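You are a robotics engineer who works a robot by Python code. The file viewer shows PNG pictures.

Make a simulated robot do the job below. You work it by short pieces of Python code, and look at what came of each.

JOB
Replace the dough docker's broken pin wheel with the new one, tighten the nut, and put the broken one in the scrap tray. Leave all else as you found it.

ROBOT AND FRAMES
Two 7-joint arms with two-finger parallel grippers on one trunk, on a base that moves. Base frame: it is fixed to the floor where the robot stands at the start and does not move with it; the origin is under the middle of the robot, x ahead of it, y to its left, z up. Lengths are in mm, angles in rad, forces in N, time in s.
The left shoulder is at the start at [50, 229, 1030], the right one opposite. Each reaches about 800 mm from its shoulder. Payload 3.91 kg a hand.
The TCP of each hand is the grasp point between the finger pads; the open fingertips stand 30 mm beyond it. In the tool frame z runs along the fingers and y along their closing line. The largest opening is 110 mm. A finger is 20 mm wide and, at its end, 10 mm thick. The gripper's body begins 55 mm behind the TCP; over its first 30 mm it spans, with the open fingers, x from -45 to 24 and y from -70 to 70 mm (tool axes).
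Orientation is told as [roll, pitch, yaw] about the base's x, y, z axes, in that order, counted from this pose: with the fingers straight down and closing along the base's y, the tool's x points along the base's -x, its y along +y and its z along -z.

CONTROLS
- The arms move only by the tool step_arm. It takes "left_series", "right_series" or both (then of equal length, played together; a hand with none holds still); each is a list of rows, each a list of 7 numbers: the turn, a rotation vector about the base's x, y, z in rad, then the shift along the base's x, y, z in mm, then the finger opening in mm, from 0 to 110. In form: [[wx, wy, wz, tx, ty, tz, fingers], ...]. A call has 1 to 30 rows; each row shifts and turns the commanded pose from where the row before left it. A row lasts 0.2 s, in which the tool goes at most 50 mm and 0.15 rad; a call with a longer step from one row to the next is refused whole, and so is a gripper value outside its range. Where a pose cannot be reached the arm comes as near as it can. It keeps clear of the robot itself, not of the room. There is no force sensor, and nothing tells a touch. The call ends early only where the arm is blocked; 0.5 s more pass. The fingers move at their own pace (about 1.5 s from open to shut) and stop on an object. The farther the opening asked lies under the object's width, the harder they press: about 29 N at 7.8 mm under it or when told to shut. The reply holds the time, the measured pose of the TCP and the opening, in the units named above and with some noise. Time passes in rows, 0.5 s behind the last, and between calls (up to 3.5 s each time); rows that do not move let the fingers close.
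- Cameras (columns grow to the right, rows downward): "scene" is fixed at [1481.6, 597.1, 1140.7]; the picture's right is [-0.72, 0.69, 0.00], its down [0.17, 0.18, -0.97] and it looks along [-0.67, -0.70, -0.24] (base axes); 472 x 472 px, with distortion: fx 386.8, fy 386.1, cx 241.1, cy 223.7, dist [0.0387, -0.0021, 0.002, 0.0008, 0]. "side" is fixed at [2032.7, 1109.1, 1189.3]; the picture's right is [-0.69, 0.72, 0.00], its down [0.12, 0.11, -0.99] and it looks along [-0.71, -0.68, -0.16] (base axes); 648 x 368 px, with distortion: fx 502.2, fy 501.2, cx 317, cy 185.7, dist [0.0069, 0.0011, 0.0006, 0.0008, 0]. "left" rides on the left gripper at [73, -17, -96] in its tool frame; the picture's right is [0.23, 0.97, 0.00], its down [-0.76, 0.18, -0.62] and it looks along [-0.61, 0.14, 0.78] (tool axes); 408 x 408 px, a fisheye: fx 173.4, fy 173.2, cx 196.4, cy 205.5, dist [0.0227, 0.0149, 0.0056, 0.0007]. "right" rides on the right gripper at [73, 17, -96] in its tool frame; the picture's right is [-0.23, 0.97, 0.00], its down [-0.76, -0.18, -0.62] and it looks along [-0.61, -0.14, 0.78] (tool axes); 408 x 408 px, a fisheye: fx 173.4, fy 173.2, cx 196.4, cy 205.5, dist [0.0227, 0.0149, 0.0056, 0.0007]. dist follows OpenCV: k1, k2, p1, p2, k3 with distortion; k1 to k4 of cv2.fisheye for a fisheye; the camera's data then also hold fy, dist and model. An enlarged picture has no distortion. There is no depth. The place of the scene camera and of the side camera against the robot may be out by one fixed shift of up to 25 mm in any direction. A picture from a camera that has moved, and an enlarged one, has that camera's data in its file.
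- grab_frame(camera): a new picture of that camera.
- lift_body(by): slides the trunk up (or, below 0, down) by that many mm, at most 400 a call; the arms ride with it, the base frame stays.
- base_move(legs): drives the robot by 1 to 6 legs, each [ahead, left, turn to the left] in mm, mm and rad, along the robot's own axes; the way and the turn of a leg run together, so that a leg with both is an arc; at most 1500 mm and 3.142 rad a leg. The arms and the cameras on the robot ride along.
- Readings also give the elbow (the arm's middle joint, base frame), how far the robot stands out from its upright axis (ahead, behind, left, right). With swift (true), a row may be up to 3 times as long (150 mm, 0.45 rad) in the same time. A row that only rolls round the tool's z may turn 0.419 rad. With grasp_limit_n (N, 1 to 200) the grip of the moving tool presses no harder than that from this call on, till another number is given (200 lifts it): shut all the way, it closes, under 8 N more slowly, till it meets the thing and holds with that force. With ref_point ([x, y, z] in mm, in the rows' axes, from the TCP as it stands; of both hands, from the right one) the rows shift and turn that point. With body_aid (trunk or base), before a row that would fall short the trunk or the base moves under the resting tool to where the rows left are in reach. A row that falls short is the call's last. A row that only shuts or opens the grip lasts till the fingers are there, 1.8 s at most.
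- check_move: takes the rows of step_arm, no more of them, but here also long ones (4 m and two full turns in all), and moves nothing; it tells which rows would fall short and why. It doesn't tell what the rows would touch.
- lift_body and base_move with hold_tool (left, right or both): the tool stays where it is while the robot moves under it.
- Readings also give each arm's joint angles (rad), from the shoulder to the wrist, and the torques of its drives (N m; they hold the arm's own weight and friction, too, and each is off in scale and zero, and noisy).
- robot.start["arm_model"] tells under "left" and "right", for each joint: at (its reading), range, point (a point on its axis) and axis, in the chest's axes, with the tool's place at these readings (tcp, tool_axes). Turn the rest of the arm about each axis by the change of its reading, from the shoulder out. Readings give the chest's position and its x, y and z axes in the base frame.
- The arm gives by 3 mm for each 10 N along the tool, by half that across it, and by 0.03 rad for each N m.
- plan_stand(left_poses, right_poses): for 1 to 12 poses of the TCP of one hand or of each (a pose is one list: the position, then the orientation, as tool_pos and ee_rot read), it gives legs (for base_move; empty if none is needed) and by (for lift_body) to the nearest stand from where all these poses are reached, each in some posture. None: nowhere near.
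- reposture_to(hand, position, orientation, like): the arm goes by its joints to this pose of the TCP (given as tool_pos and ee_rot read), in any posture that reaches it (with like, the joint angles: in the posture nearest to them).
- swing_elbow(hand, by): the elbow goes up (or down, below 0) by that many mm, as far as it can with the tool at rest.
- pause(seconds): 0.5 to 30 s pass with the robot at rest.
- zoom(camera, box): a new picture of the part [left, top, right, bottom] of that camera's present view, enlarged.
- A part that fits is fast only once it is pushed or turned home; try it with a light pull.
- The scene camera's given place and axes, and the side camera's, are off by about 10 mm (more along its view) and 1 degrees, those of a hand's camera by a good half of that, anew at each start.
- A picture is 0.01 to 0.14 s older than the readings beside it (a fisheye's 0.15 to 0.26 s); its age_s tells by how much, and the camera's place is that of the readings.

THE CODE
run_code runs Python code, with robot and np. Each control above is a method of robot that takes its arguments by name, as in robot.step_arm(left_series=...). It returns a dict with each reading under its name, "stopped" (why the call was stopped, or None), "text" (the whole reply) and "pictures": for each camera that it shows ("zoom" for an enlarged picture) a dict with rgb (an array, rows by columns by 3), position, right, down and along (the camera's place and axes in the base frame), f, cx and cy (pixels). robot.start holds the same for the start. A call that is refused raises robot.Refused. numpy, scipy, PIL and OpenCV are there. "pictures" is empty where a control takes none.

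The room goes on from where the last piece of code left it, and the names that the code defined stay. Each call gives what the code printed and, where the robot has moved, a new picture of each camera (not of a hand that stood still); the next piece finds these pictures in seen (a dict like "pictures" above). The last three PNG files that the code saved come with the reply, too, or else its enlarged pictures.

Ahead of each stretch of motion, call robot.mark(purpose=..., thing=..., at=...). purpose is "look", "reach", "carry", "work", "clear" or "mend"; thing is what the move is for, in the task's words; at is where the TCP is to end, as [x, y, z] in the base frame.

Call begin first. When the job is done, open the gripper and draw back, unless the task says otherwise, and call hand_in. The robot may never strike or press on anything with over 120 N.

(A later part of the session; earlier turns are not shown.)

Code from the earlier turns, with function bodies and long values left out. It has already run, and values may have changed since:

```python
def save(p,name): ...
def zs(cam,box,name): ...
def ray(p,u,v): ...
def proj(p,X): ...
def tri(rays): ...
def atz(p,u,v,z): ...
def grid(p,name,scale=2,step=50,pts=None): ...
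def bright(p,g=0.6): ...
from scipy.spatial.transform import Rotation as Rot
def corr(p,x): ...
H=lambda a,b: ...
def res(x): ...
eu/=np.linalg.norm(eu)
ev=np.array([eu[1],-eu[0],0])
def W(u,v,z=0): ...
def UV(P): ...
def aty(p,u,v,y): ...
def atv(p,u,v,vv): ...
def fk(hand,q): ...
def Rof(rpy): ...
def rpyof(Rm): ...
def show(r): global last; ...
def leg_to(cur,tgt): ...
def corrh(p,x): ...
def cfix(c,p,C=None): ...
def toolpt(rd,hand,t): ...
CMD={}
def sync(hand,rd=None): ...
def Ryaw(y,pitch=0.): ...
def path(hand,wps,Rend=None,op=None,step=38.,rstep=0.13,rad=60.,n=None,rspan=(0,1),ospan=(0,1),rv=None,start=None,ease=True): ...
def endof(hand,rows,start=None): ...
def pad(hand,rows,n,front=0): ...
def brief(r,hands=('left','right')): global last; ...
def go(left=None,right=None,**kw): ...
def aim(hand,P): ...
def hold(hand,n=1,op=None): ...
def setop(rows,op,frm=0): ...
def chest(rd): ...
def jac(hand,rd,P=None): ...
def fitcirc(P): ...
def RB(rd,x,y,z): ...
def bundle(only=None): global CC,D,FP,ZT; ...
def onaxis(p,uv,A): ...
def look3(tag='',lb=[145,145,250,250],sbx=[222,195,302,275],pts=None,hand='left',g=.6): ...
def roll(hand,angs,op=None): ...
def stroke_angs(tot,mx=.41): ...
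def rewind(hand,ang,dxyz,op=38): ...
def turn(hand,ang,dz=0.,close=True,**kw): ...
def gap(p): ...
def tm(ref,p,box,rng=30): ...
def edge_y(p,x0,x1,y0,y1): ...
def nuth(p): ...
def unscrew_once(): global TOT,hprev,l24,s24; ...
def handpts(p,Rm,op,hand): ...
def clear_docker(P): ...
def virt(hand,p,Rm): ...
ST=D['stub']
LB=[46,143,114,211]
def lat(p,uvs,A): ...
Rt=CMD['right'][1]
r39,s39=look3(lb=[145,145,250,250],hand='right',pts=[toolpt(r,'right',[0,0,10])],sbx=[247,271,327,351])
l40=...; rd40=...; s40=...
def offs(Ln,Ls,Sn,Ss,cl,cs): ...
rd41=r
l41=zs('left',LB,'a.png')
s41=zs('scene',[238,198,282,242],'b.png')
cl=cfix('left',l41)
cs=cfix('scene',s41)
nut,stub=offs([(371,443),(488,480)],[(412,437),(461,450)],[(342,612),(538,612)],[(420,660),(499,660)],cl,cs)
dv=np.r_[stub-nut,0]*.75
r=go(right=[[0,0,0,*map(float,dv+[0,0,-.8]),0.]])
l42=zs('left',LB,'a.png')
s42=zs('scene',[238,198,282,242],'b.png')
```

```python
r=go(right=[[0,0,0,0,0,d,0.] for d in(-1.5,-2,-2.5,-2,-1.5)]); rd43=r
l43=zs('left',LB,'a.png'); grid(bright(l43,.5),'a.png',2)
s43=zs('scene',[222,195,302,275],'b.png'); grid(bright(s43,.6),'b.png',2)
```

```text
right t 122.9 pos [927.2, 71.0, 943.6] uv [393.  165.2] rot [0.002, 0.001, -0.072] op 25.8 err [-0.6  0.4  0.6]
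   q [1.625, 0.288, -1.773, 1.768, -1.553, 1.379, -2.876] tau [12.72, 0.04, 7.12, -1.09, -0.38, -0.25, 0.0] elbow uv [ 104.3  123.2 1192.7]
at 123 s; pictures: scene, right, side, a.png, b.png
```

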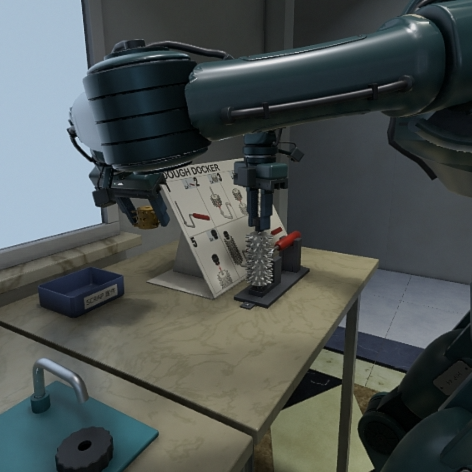

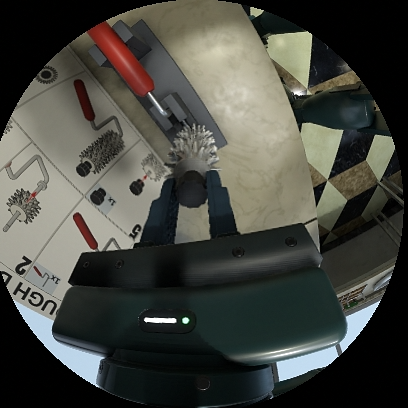

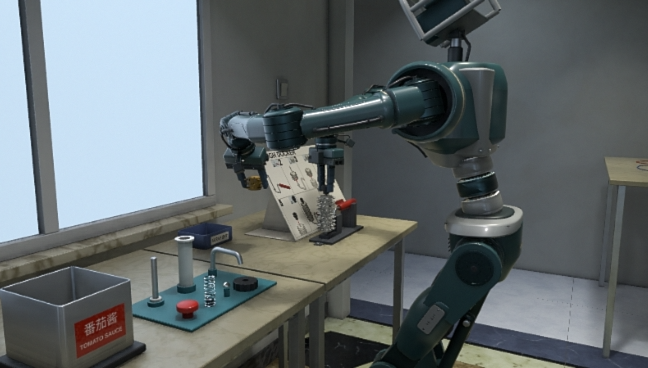

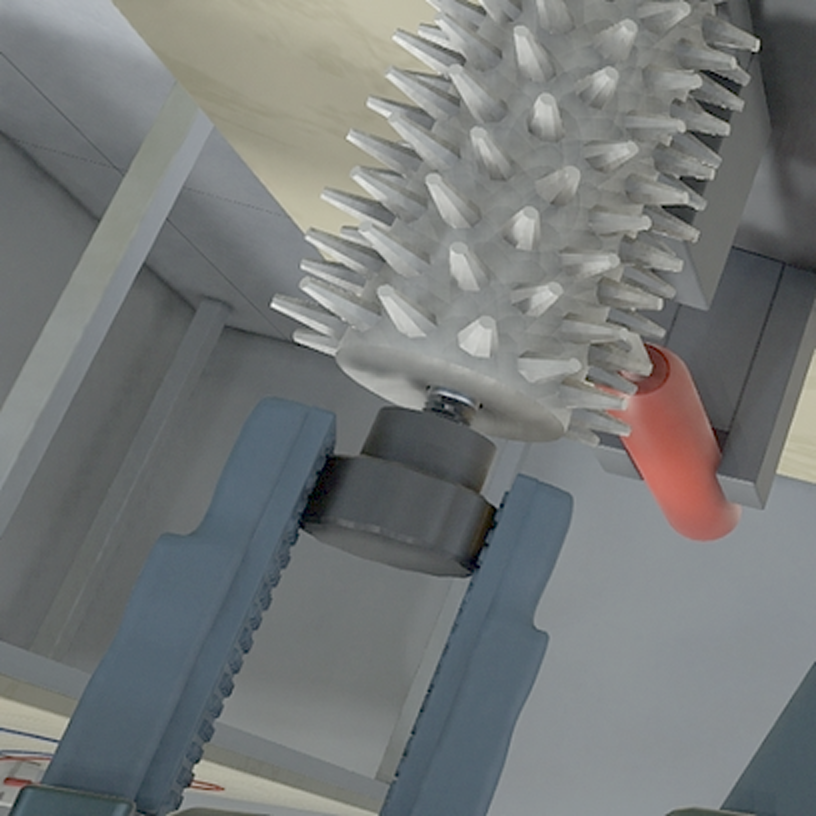

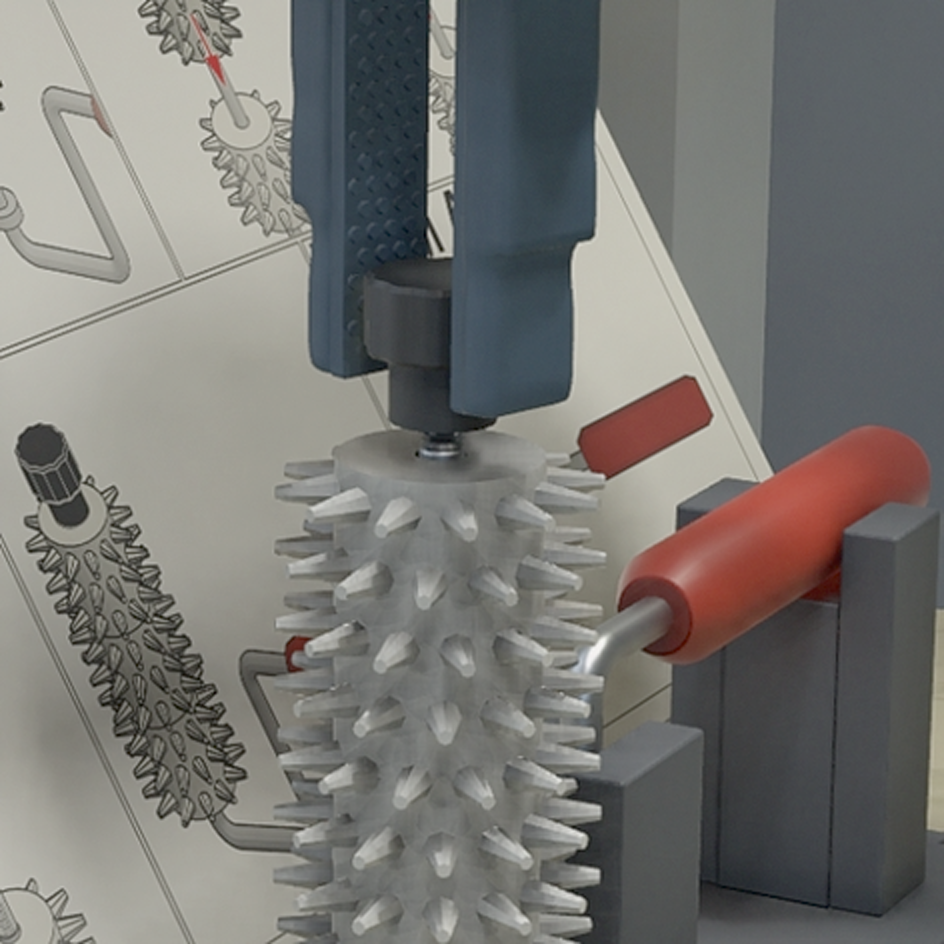

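```python
robot.mark(purpose='work',thing='nut',at=[float(ST[0]),float(ST[1]),938.])
rows=roll('right',stroke_angs(-5.6),0); rows[0][3:6]=[*map(float,(-eu*.4-ev*1.0)[:2]),-1.6]
t=robot.check_move(right_series=rows)['text']; print(t)
if 'every row' in t:
    r=go(right=rows); TT=5.6
    l44=zs('left',LB,'a.png'); grid(bright(l44,.5),'a.png',2)
    s44=zs('scene',[222,195,302,275],'b.png'); grid(bright(s44,.6),'b.png',2)
    r44=zs('right',[145,135,250,240],'c.png'); grid(bright(r44,.7),'c.png',2)
```

```text
every row is in reach
right t 126.3 pos [927.7, 72.4, 943.8] uv [393.8 163.9] rot [0.006, -0.001, 0.616] op 25.8 err [0.6 0.9 2.4]
   q [1.684, 0.274, -1.848, 1.766, -1.503, 1.309, 2.716] tau [13.05, 0.44, 5.92, -1.27, -0.21, 0.28, 0.14] elbow uv [ 106.   121.6 1207.5]
at 126 s; pictures: scene, right, side, a.png, b.png, c.png
```

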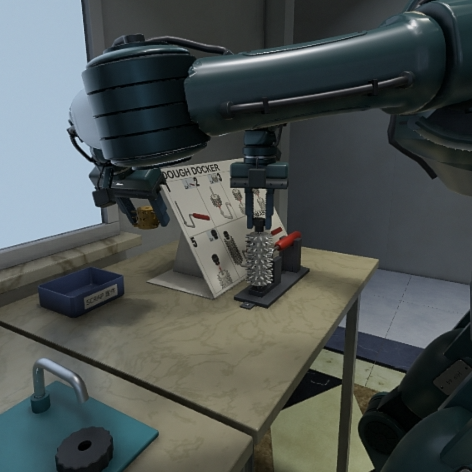

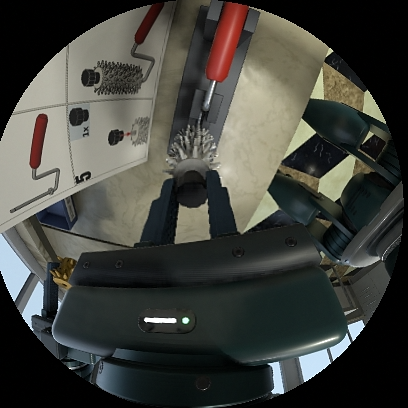

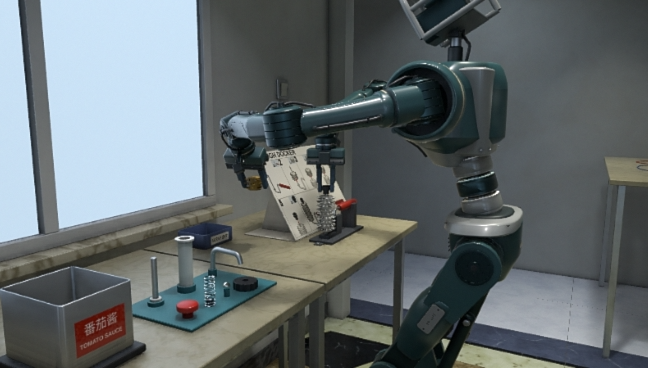

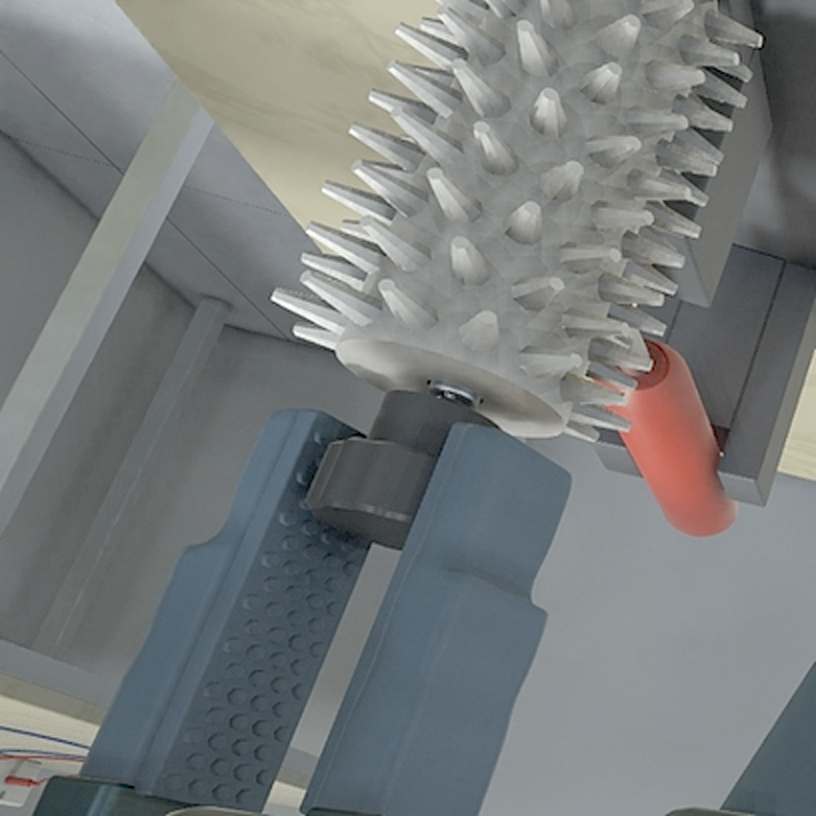

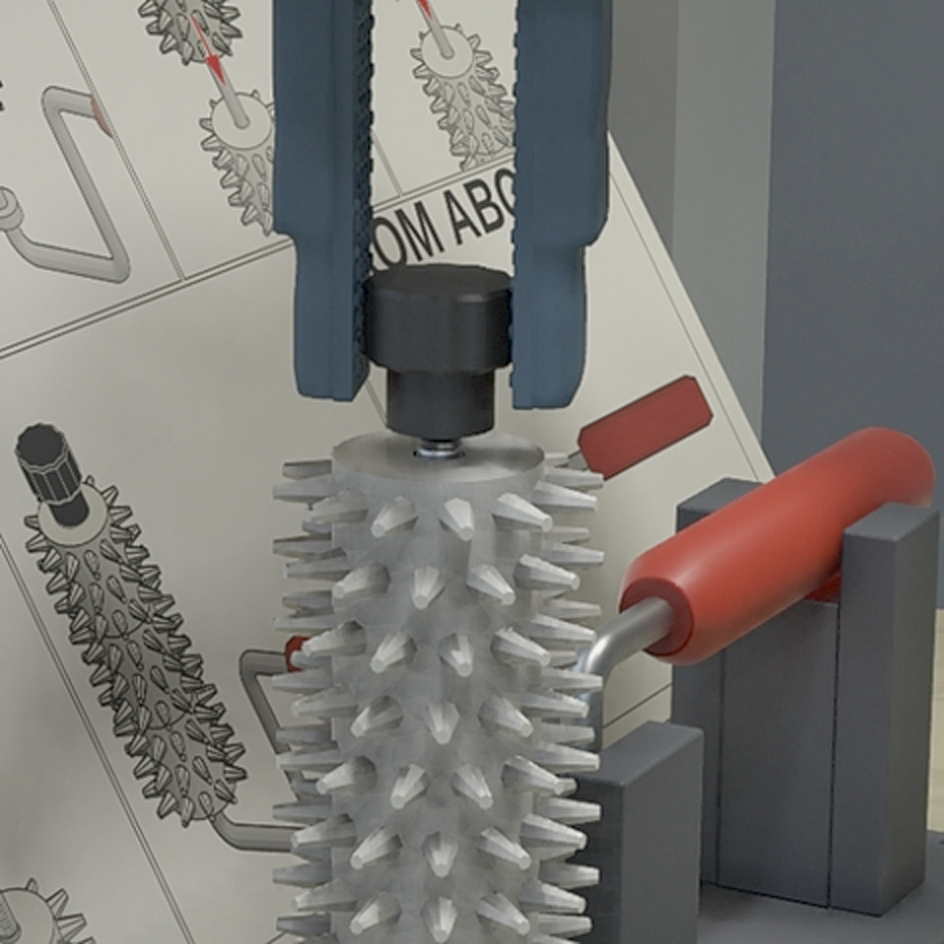

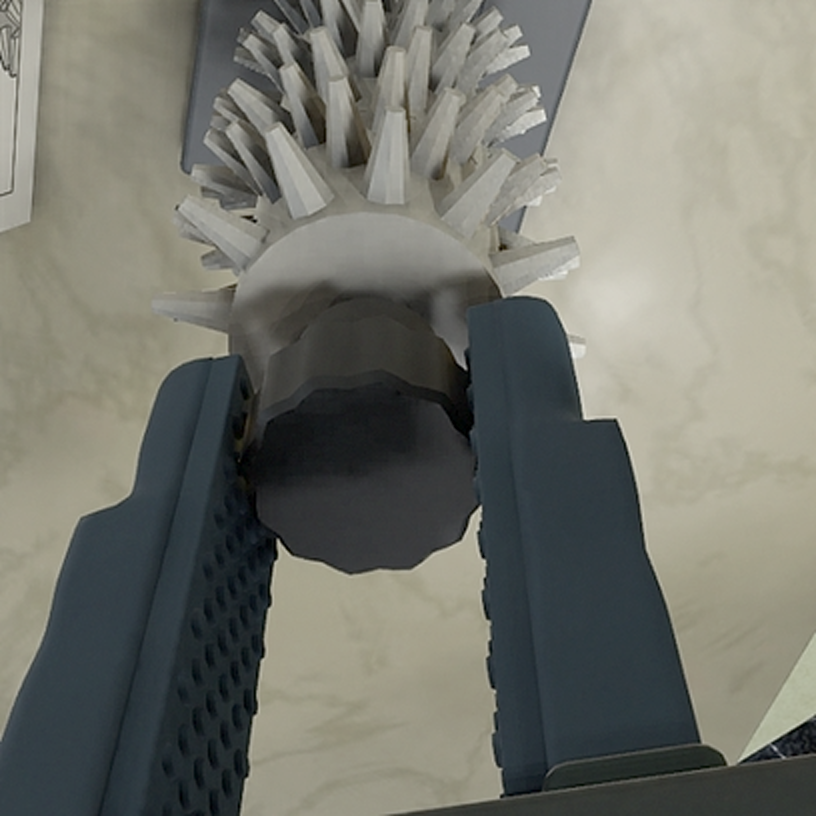

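```python
def nuty(p,guess):
    d,q=tm(s44,p,[345,490,550,690],18); return edge_y(p,428+d[0],448+d[0],guess-10,guess+10)-d[1],d,round(q,2)
y0=nuty(s44,264); print('after 1',y0,'start',nuty(s43,257)); yp=y0[0]
for k in range(3):
    r=rewind('right',5.6,[0,0,0 if k else .3])
    e=np.linalg.norm(np.array(r['right_tool_pos'])[:2]-CMD['right'][0][:2]); 
    if r['stopped'] or e>3.5: break
    r=turn('right',-5.6,dz=-1.2); TT+=5.6
    s45=zs('scene',[222,195,302,275],'b.png'); y=nuty(s45,yp+6); print('turns',round(TT/2/np.pi,2),y,'drop',round((y[0]-yp)/5.55,2))
    if r['stopped'] or not .75<(y[0]-yp)/5.55<1.5: break
    yp=y[0]
grid(bright(s45,.6),'b.png',2)
l45=zs('left',LB,'a.png'); grid(bright(l45,.5),'a.png',2)
```

```text
after 1 (np.float64(263.0), array([0., 0.]), 1.0) start (np.float64(256.25), array([3.2, 0.8]), 0.75)
right t 130.2 pos [926.8, 71.0, 940.4] uv [392.6 165.1] rot [0.005, 0.002, -0.072] op 38.1 err [-0.3 -0.5 -1.3]
   q [1.63, 0.29, -1.789, 1.772, -1.55, 1.363, -2.875] tau [13.64, 0.34, 7.69, -0.83, -0.07, -0.06, 0.07] elbow uv [ 101.7  119.9 1192.3]
right t 134.0 pos [926.2, 72.1, 939.5] uv [392.3 163.8] rot [0.006, -0.002, 0.615] op 26.1 err [-0.9  0.6 -1. ]
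   q [1.682, 0.278, -1.843, 1.772, -1.506, 1.314, 2.721] tau [15.07, 1.03, 7.65, -0.61, -0.15, -0.02, 0.13] elbow uv [ 103.6  122.5 1206.3]
turns 1.78 (np.float64(268.75), array([ 1. , -0.2]), 0.99) drop 1.04
right t 137.9 pos [927.3, 71.8, 939.3] uv [393.3 164.4] rot [0.002, -0.002, -0.067] op 38.0 err [ 0.2  0.3 -1.2]
   q [1.613, 0.295, -1.785, 1.777, -1.573, 1.361, -2.875] tau [13.53, 0.25, 7.59, -0.49, -0.09, -0.04, 0.08] elbow uv [ 102.5  124.4 1190.1]
right t 141.7 pos [926.1, 72.4, 937.6] uv [392.3 163.5] rot [0.007, -0.001, 0.615] op 25.7 err [-1.   0.9 -1.7]
   q [1.67, 0.278, -1.834, 1.766, -1.513, 1.321, 2.717] tau [13.85, 0.35, 7.93, -0.94, -0.17, -0.25, 0.08] elbow uv [ 104.5  122.8 1203.2]
turns 2.67 (np.float64(275.0), array([-1. ,  1.5]), 0.98) drop 1.13
right t 145.6 pos [925.7, 72.6, 937.8] uv [392.  163.2] rot [0.001, 0.0, -0.071] op 37.7 err [-1.4  1.1 -1.5]
   q [1.609, 0.291, -1.784, 1.77, -1.573, 1.365, -2.875] tau [13.53, -0.27, 7.58, -0.62, -0.05, -0.01, 0.11] elbow uv [ 102.4  125.5 1192.6]
right t 149.5 pos [925.7, 71.5, 937.4] uv [391.7 164.3] rot [0.002, -0.002, 0.617] op 25.8 err [-1.4  0.  -0.7]
   q [1.641, 0.284, -1.82, 1.772, -1.546, 1.332, 2.721] tau [14.16, 0.34, 7.58, -0.28, -0.11, -0.15, 0.13] elbow uv [ 100.3  122.6 1198.2]
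turns 3.57 (np.float64(281.75), array([0.2, 0.2]), 0.99) drop 1.22
at 149 s; pictures: scene, right, side, b.png, a.png
```

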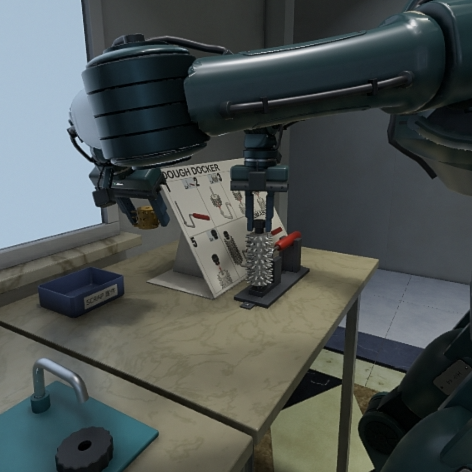

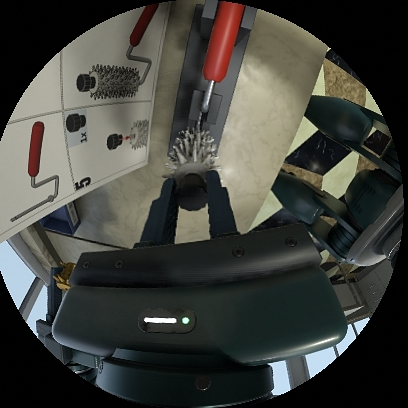

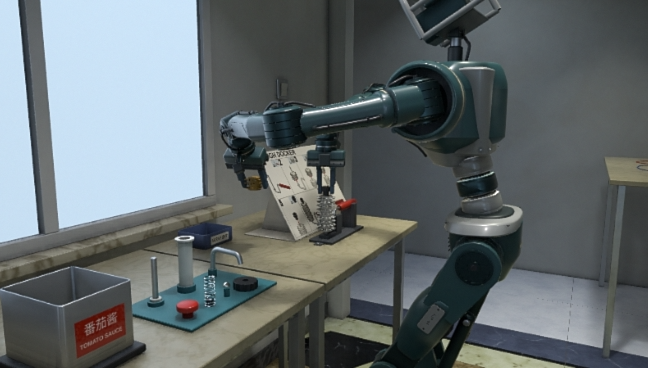

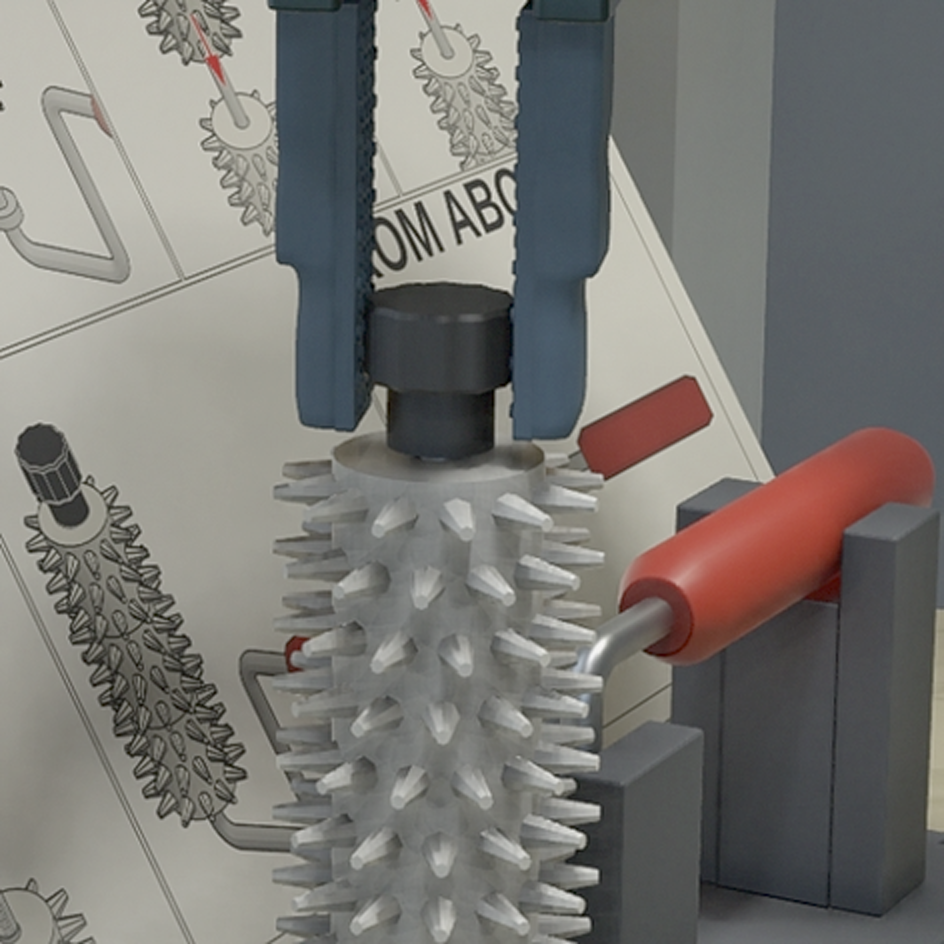

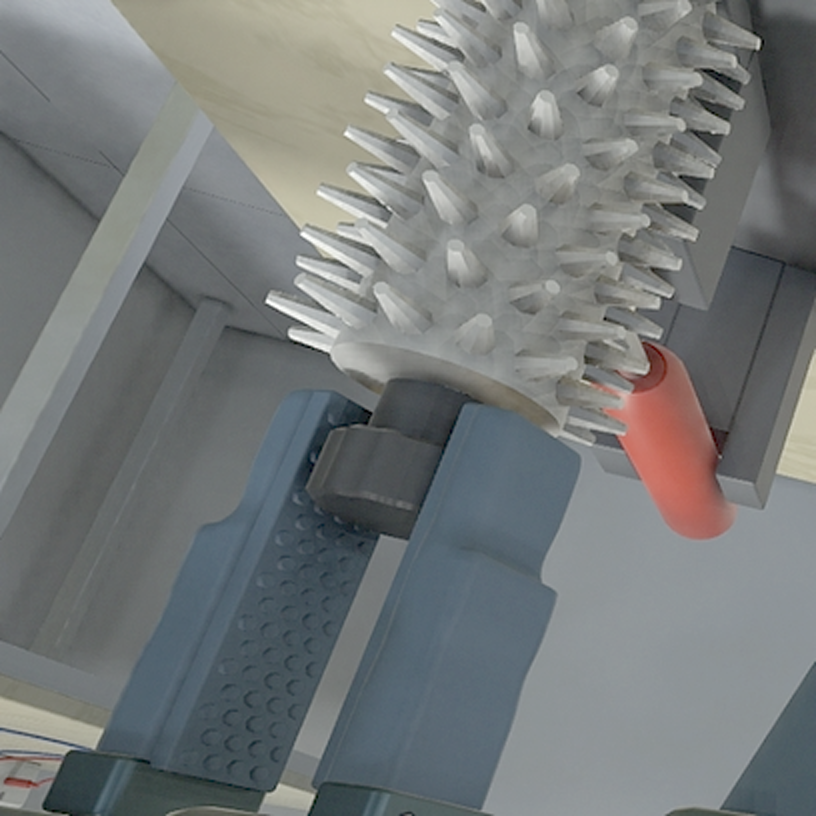

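```python
r=rewind('right',4.5,[0,0,0])
r=go(right=hold('right',1,0)+roll('right',[-.14,-.35,-.41,-.41,-.41,-.35,-.23],0)); TT+=2.3
def nutlook(n='a.png'):
    p=zs('right',[160,150,230,220],n); grid(bright(p,.5),n,2); return p
n0=nutlook('a.png'); s46=zs('scene',[222,195,302,275],'b.png'); grid(bright(s46,.6),'b.png',2)
print('cmd yaw',rpyof(CMD['right'][1])[2].round(3))
```

```text
right t 153.0 pos [926.6, 72.8, 937.3] uv [392.9 163.3] rot [0.002, -0.001, -1.169] op 37.8 err [-0.5  1.3 -0.8]
   q [1.602, 0.29, -1.782, 1.773, -1.581, 1.365, -1.772] tau [13.58, -0.58, 7.74, -0.51, 0.01, -0.03, 0.06] elbow uv [ 101.   121.5 1186. ]
right t 155.4 pos [926.6, 72.3, 936.8] uv [392.8 163.7] rot [0.0, 0.001, 2.808] op 25.9 err [-0.5  0.8 -1.3]
   q [1.583, 0.291, -1.768, 1.77, -1.6, 1.379, 0.534] tau [12.71, -0.1, 7.17, 0.09, 0.0, -0.34, 0.11] elbow uv [ 100.   124.9 1187.1]
cmd yaw 2.813
at 155 s; pictures: scene, right, side, a.png, b.png
```

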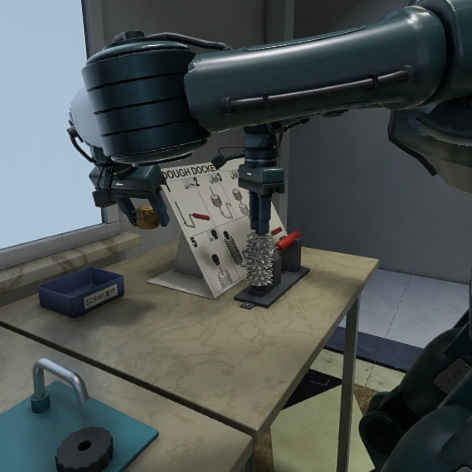

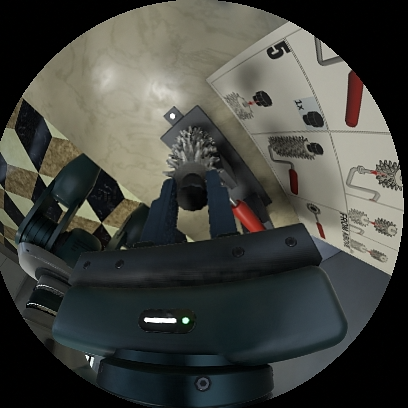

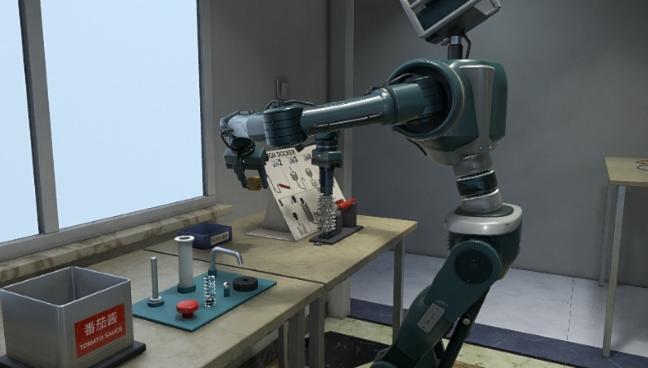

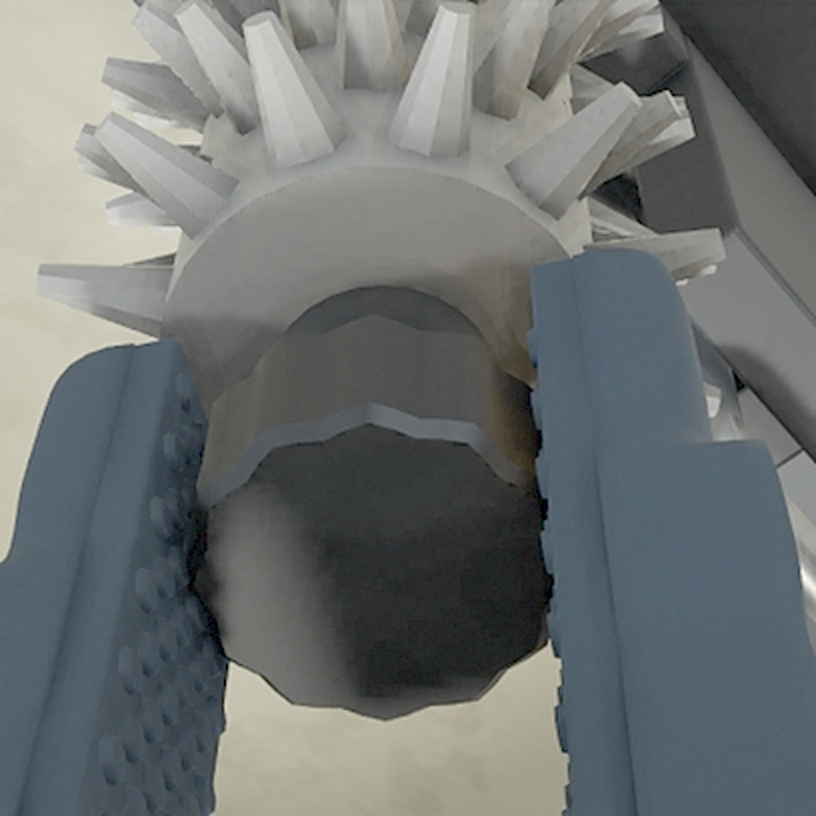

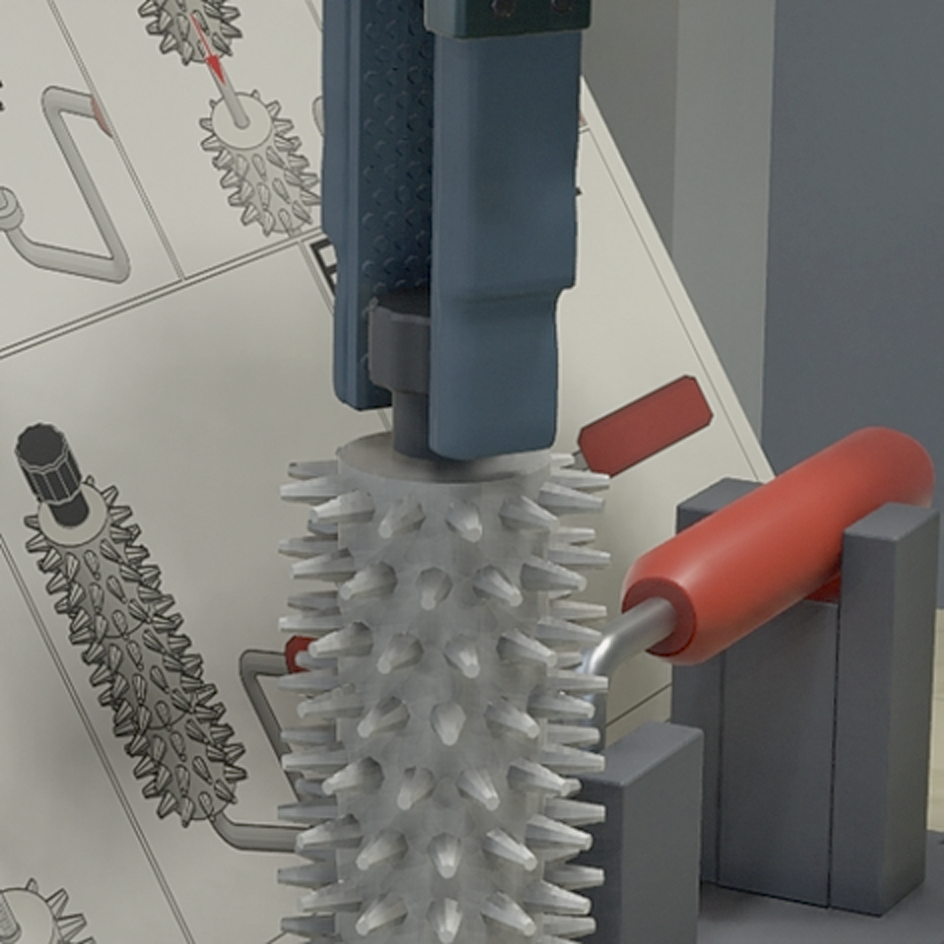

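```python
def yawerr(r): 
    return float(Rot.from_matrix(Rof(r['right_ee_rot'])@CMD['right'][1].T).as_rotvec()[2])
for k in range(6):
    r=go(right=roll('right',[-.13,-.12],0)); TT+=.25
    tq=r['right_joint torques'][6]; print('turns',round(TT/2/np.pi,3),'tau7',tq,'lag',round(yawerr(r),3))
    if tq>.24 or yawerr(r)>.012 or r['stopped']: break
n1=nutlook('a.png'); s47=zs('scene',[222,195,302,275],'b.png'); grid(bright(s47,.6),'b.png',2)
```

```text
right t 156.3 pos [925.4, 72.0, 936.6] uv [391.5 163.7] rot [0.005, 0.004, 2.57] op 25.9 err [-1.7  0.5 -1.5]
   q [1.58, 0.293, -1.765, 1.773, -1.606, 1.384, 0.777] tau [14.07, 0.29, 7.04, 0.25, 0.22, 0.14, 0.3] elbow uv [ 102.3  125.5 1185.3]
turns 3.971 tau7 0.3 lag 0.007
at 156 s; pictures: scene, right, side, a.png, b.png
```

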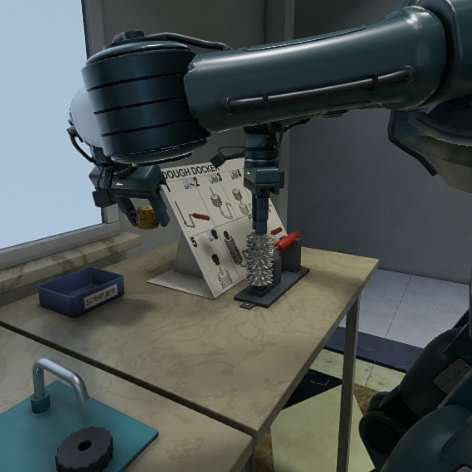

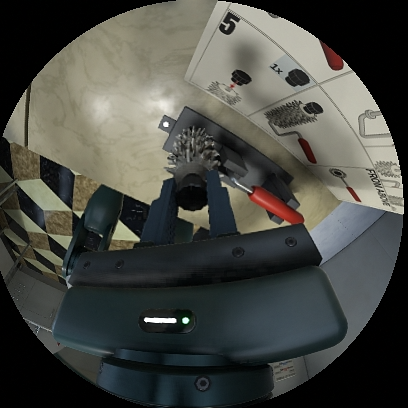

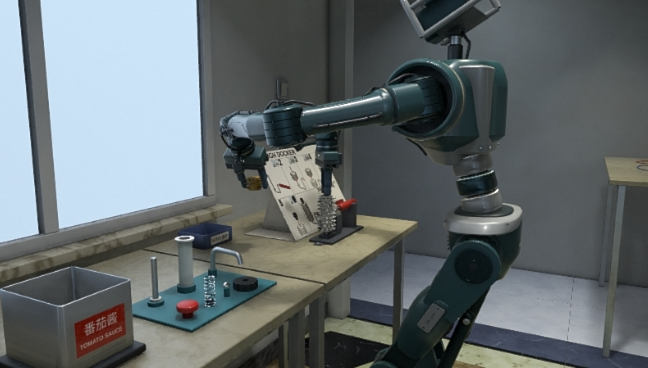

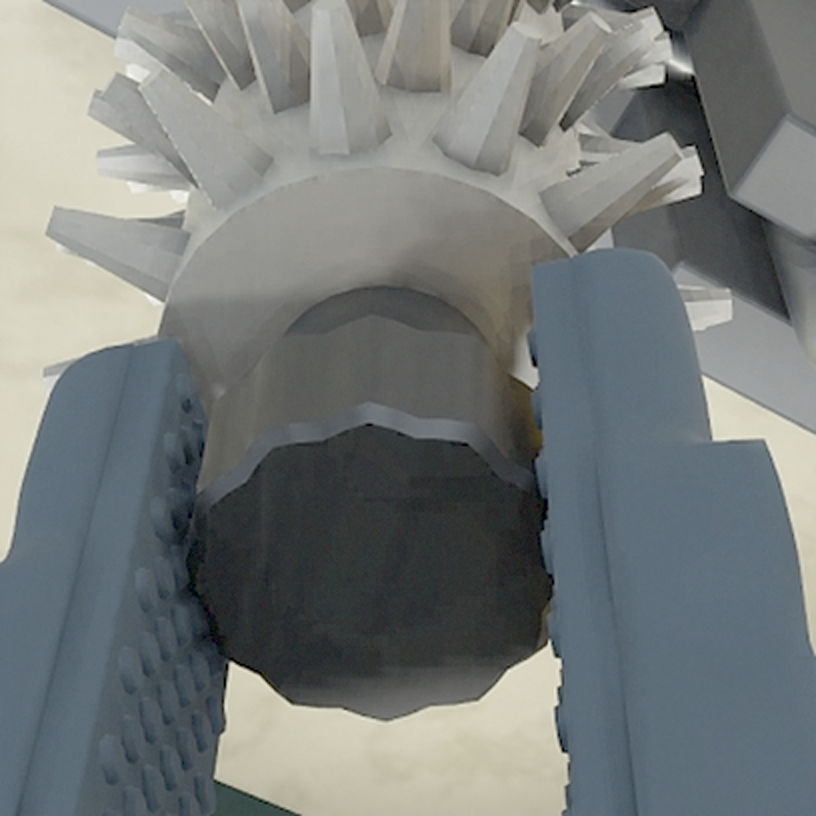

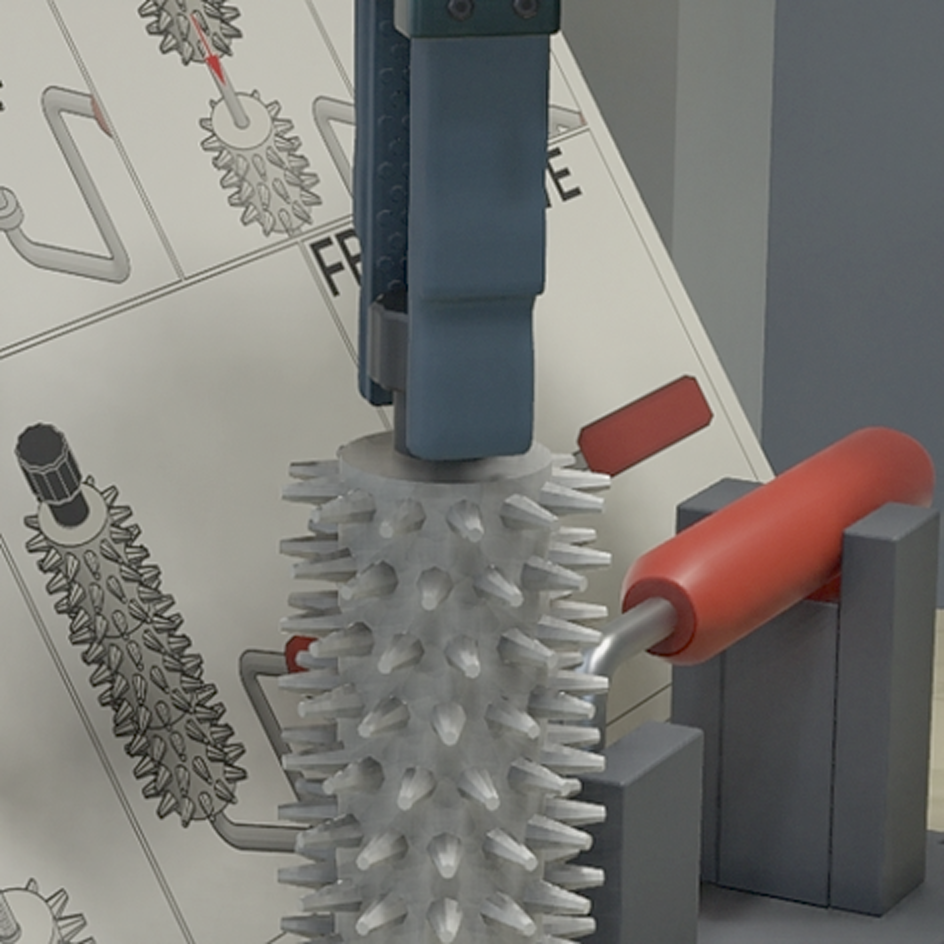

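```python
def slip(p):
    # shift of the lobe pattern on the nut's near rim, in degrees
    d,q=tm(n0,p,[290,385,470,450],45); return round(np.degrees(d[0]/178),1),round(q,2)
for k in range(4):
    r=go(right=roll('right',[-.1],0)); TT+=.1
    tq=r['right_joint torques'][6]; n2=nutlook('a.png'); sl=slip(n2); print('turns',round(TT/2/np.pi,3),'tau7',tq,'lag',round(yawerr(r),3),'slip',sl)
    if tq>.75 or abs(sl[0])>2.5 or r['stopped']: break
s48=zs('scene',[222,195,302,275],'b.png'); grid(bright(s48,.6),'b.png',2)
```

```text
right t 156.8 pos [925.4, 71.7, 936.6] uv [391.4 164. ] rot [0.007, 0.001, 2.471] op 25.9 err [-1.7  0.2 -1.5]
   q [1.578, 0.291, -1.763, 1.773, -1.607, 1.386, 0.876] tau [13.86, 0.51, 7.73, 0.18, 0.13, -0.21, 0.33] elbow uv [ 102.3  125.5 1185.3]
turns 3.987 tau7 0.33 lag 0.008 slip (np.float64(-0.2), 0.91)
right t 157.4 pos [924.9, 72.5, 936.6] uv [391.2 163.1] rot [0.006, 0.006, 2.373] op 25.9 err [-2.2  1.  -1.5]
   q [1.576, 0.295, -1.763, 1.78, -1.614, 1.386, 0.981] tau [13.54, 0.28, 7.37, -0.18, 0.37, 0.18, 0.26] elbow uv [ 102.3  125.5 1185.3]
turns 4.003 tau7 0.26 lag 0.01 slip (np.float64(-0.3), 0.84)
right t 158.1 pos [924.9, 72.2, 936.6] uv [391.1 163.4] rot [0.002, 0.004, 2.274] op 25.5 err [-2.2  0.7 -1.5]
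   q [1.573, 0.295, -1.758, 1.777, -1.613, 1.388, 1.075] tau [14.0, -1.02, 7.83, 0.2, 0.2, -0.4, 0.43] elbow uv [  97.8  123.3 1179.3]
turns 4.019 tau7 0.43 lag 0.011 slip (np.float64(-2.6), 0.74)
at 158 s; pictures: scene, right, side, a.png, b.png
```

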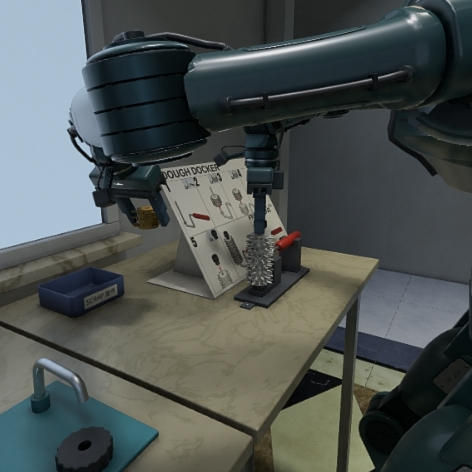

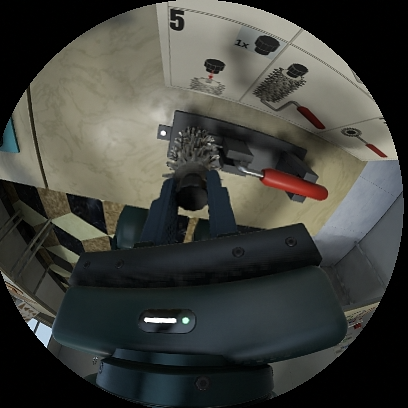

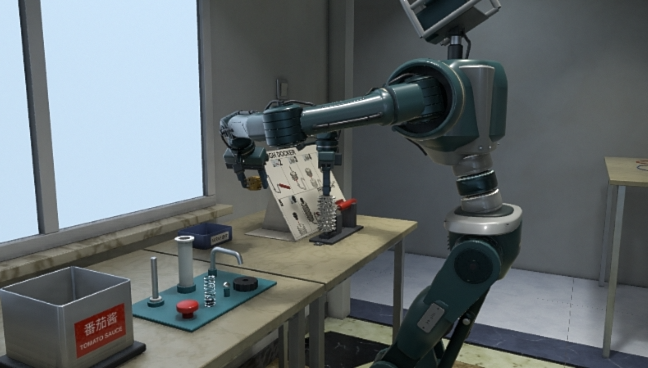

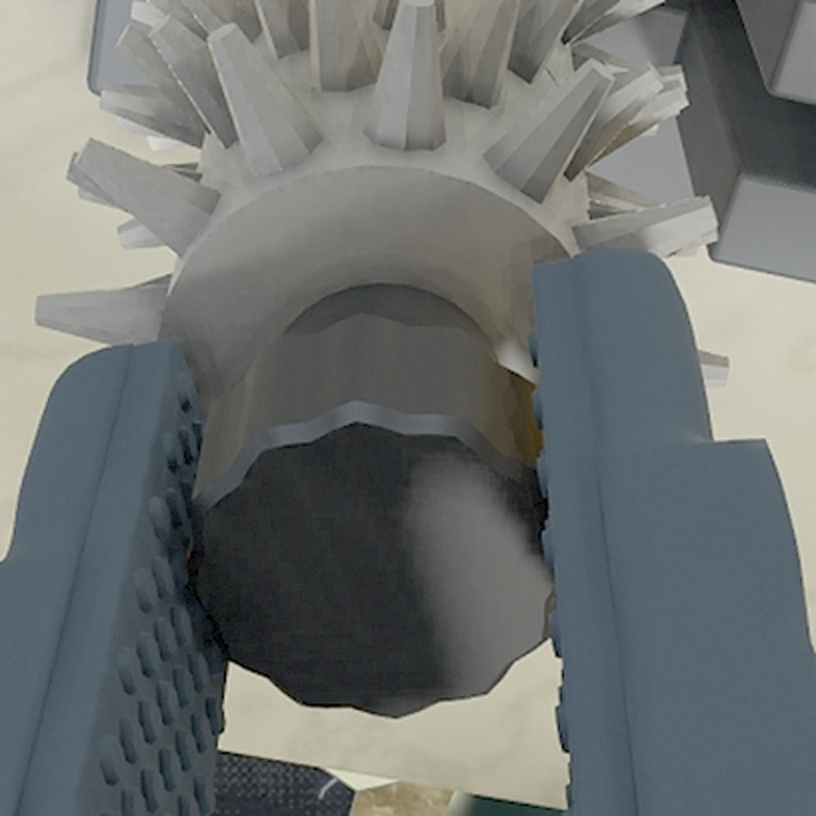

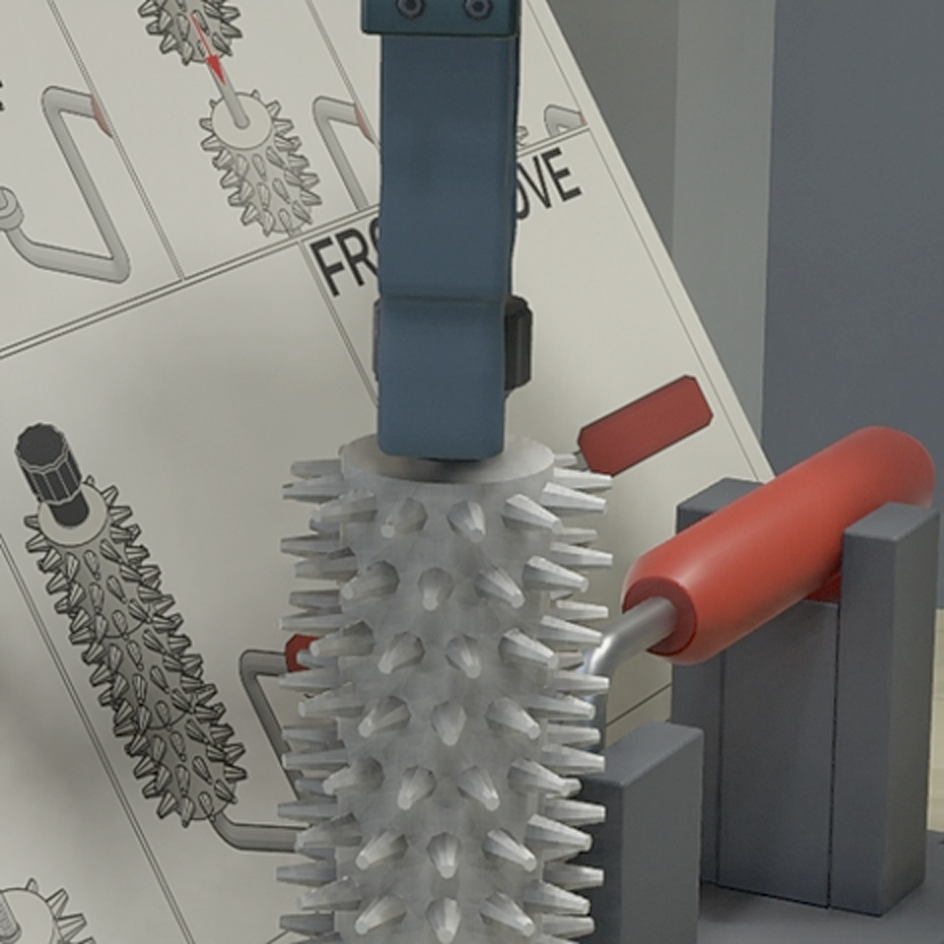

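```python
r=go(right=roll('right',[-.08,-.07],0)); TT+=.15
n3=nutlook('a.png'); print('tau7',r['right_joint torques'][6],'lag',round(yawerr(r),3))
s49=zs('scene',[222,195,302,275],'b.png'); grid(bright(s49,.6),'b.png',2)
```

```text
right t 158.8 pos [925.0, 71.8, 936.5] uv [391.1 163.8] rot [0.003, 0.008, 2.129] op 25.8 err [-2.1  0.3 -1.6]
   q [1.583, 0.295, -1.766, 1.778, -1.606, 1.381, 1.218] tau [13.91, -0.04, 7.79, 0.07, 0.23, -0.28, 0.67] elbow uv [  99.1  126.4 1184.7]
tau7 0.67 lag 0.016
at 159 s; pictures: scene, right, side, a.png, b.png
```

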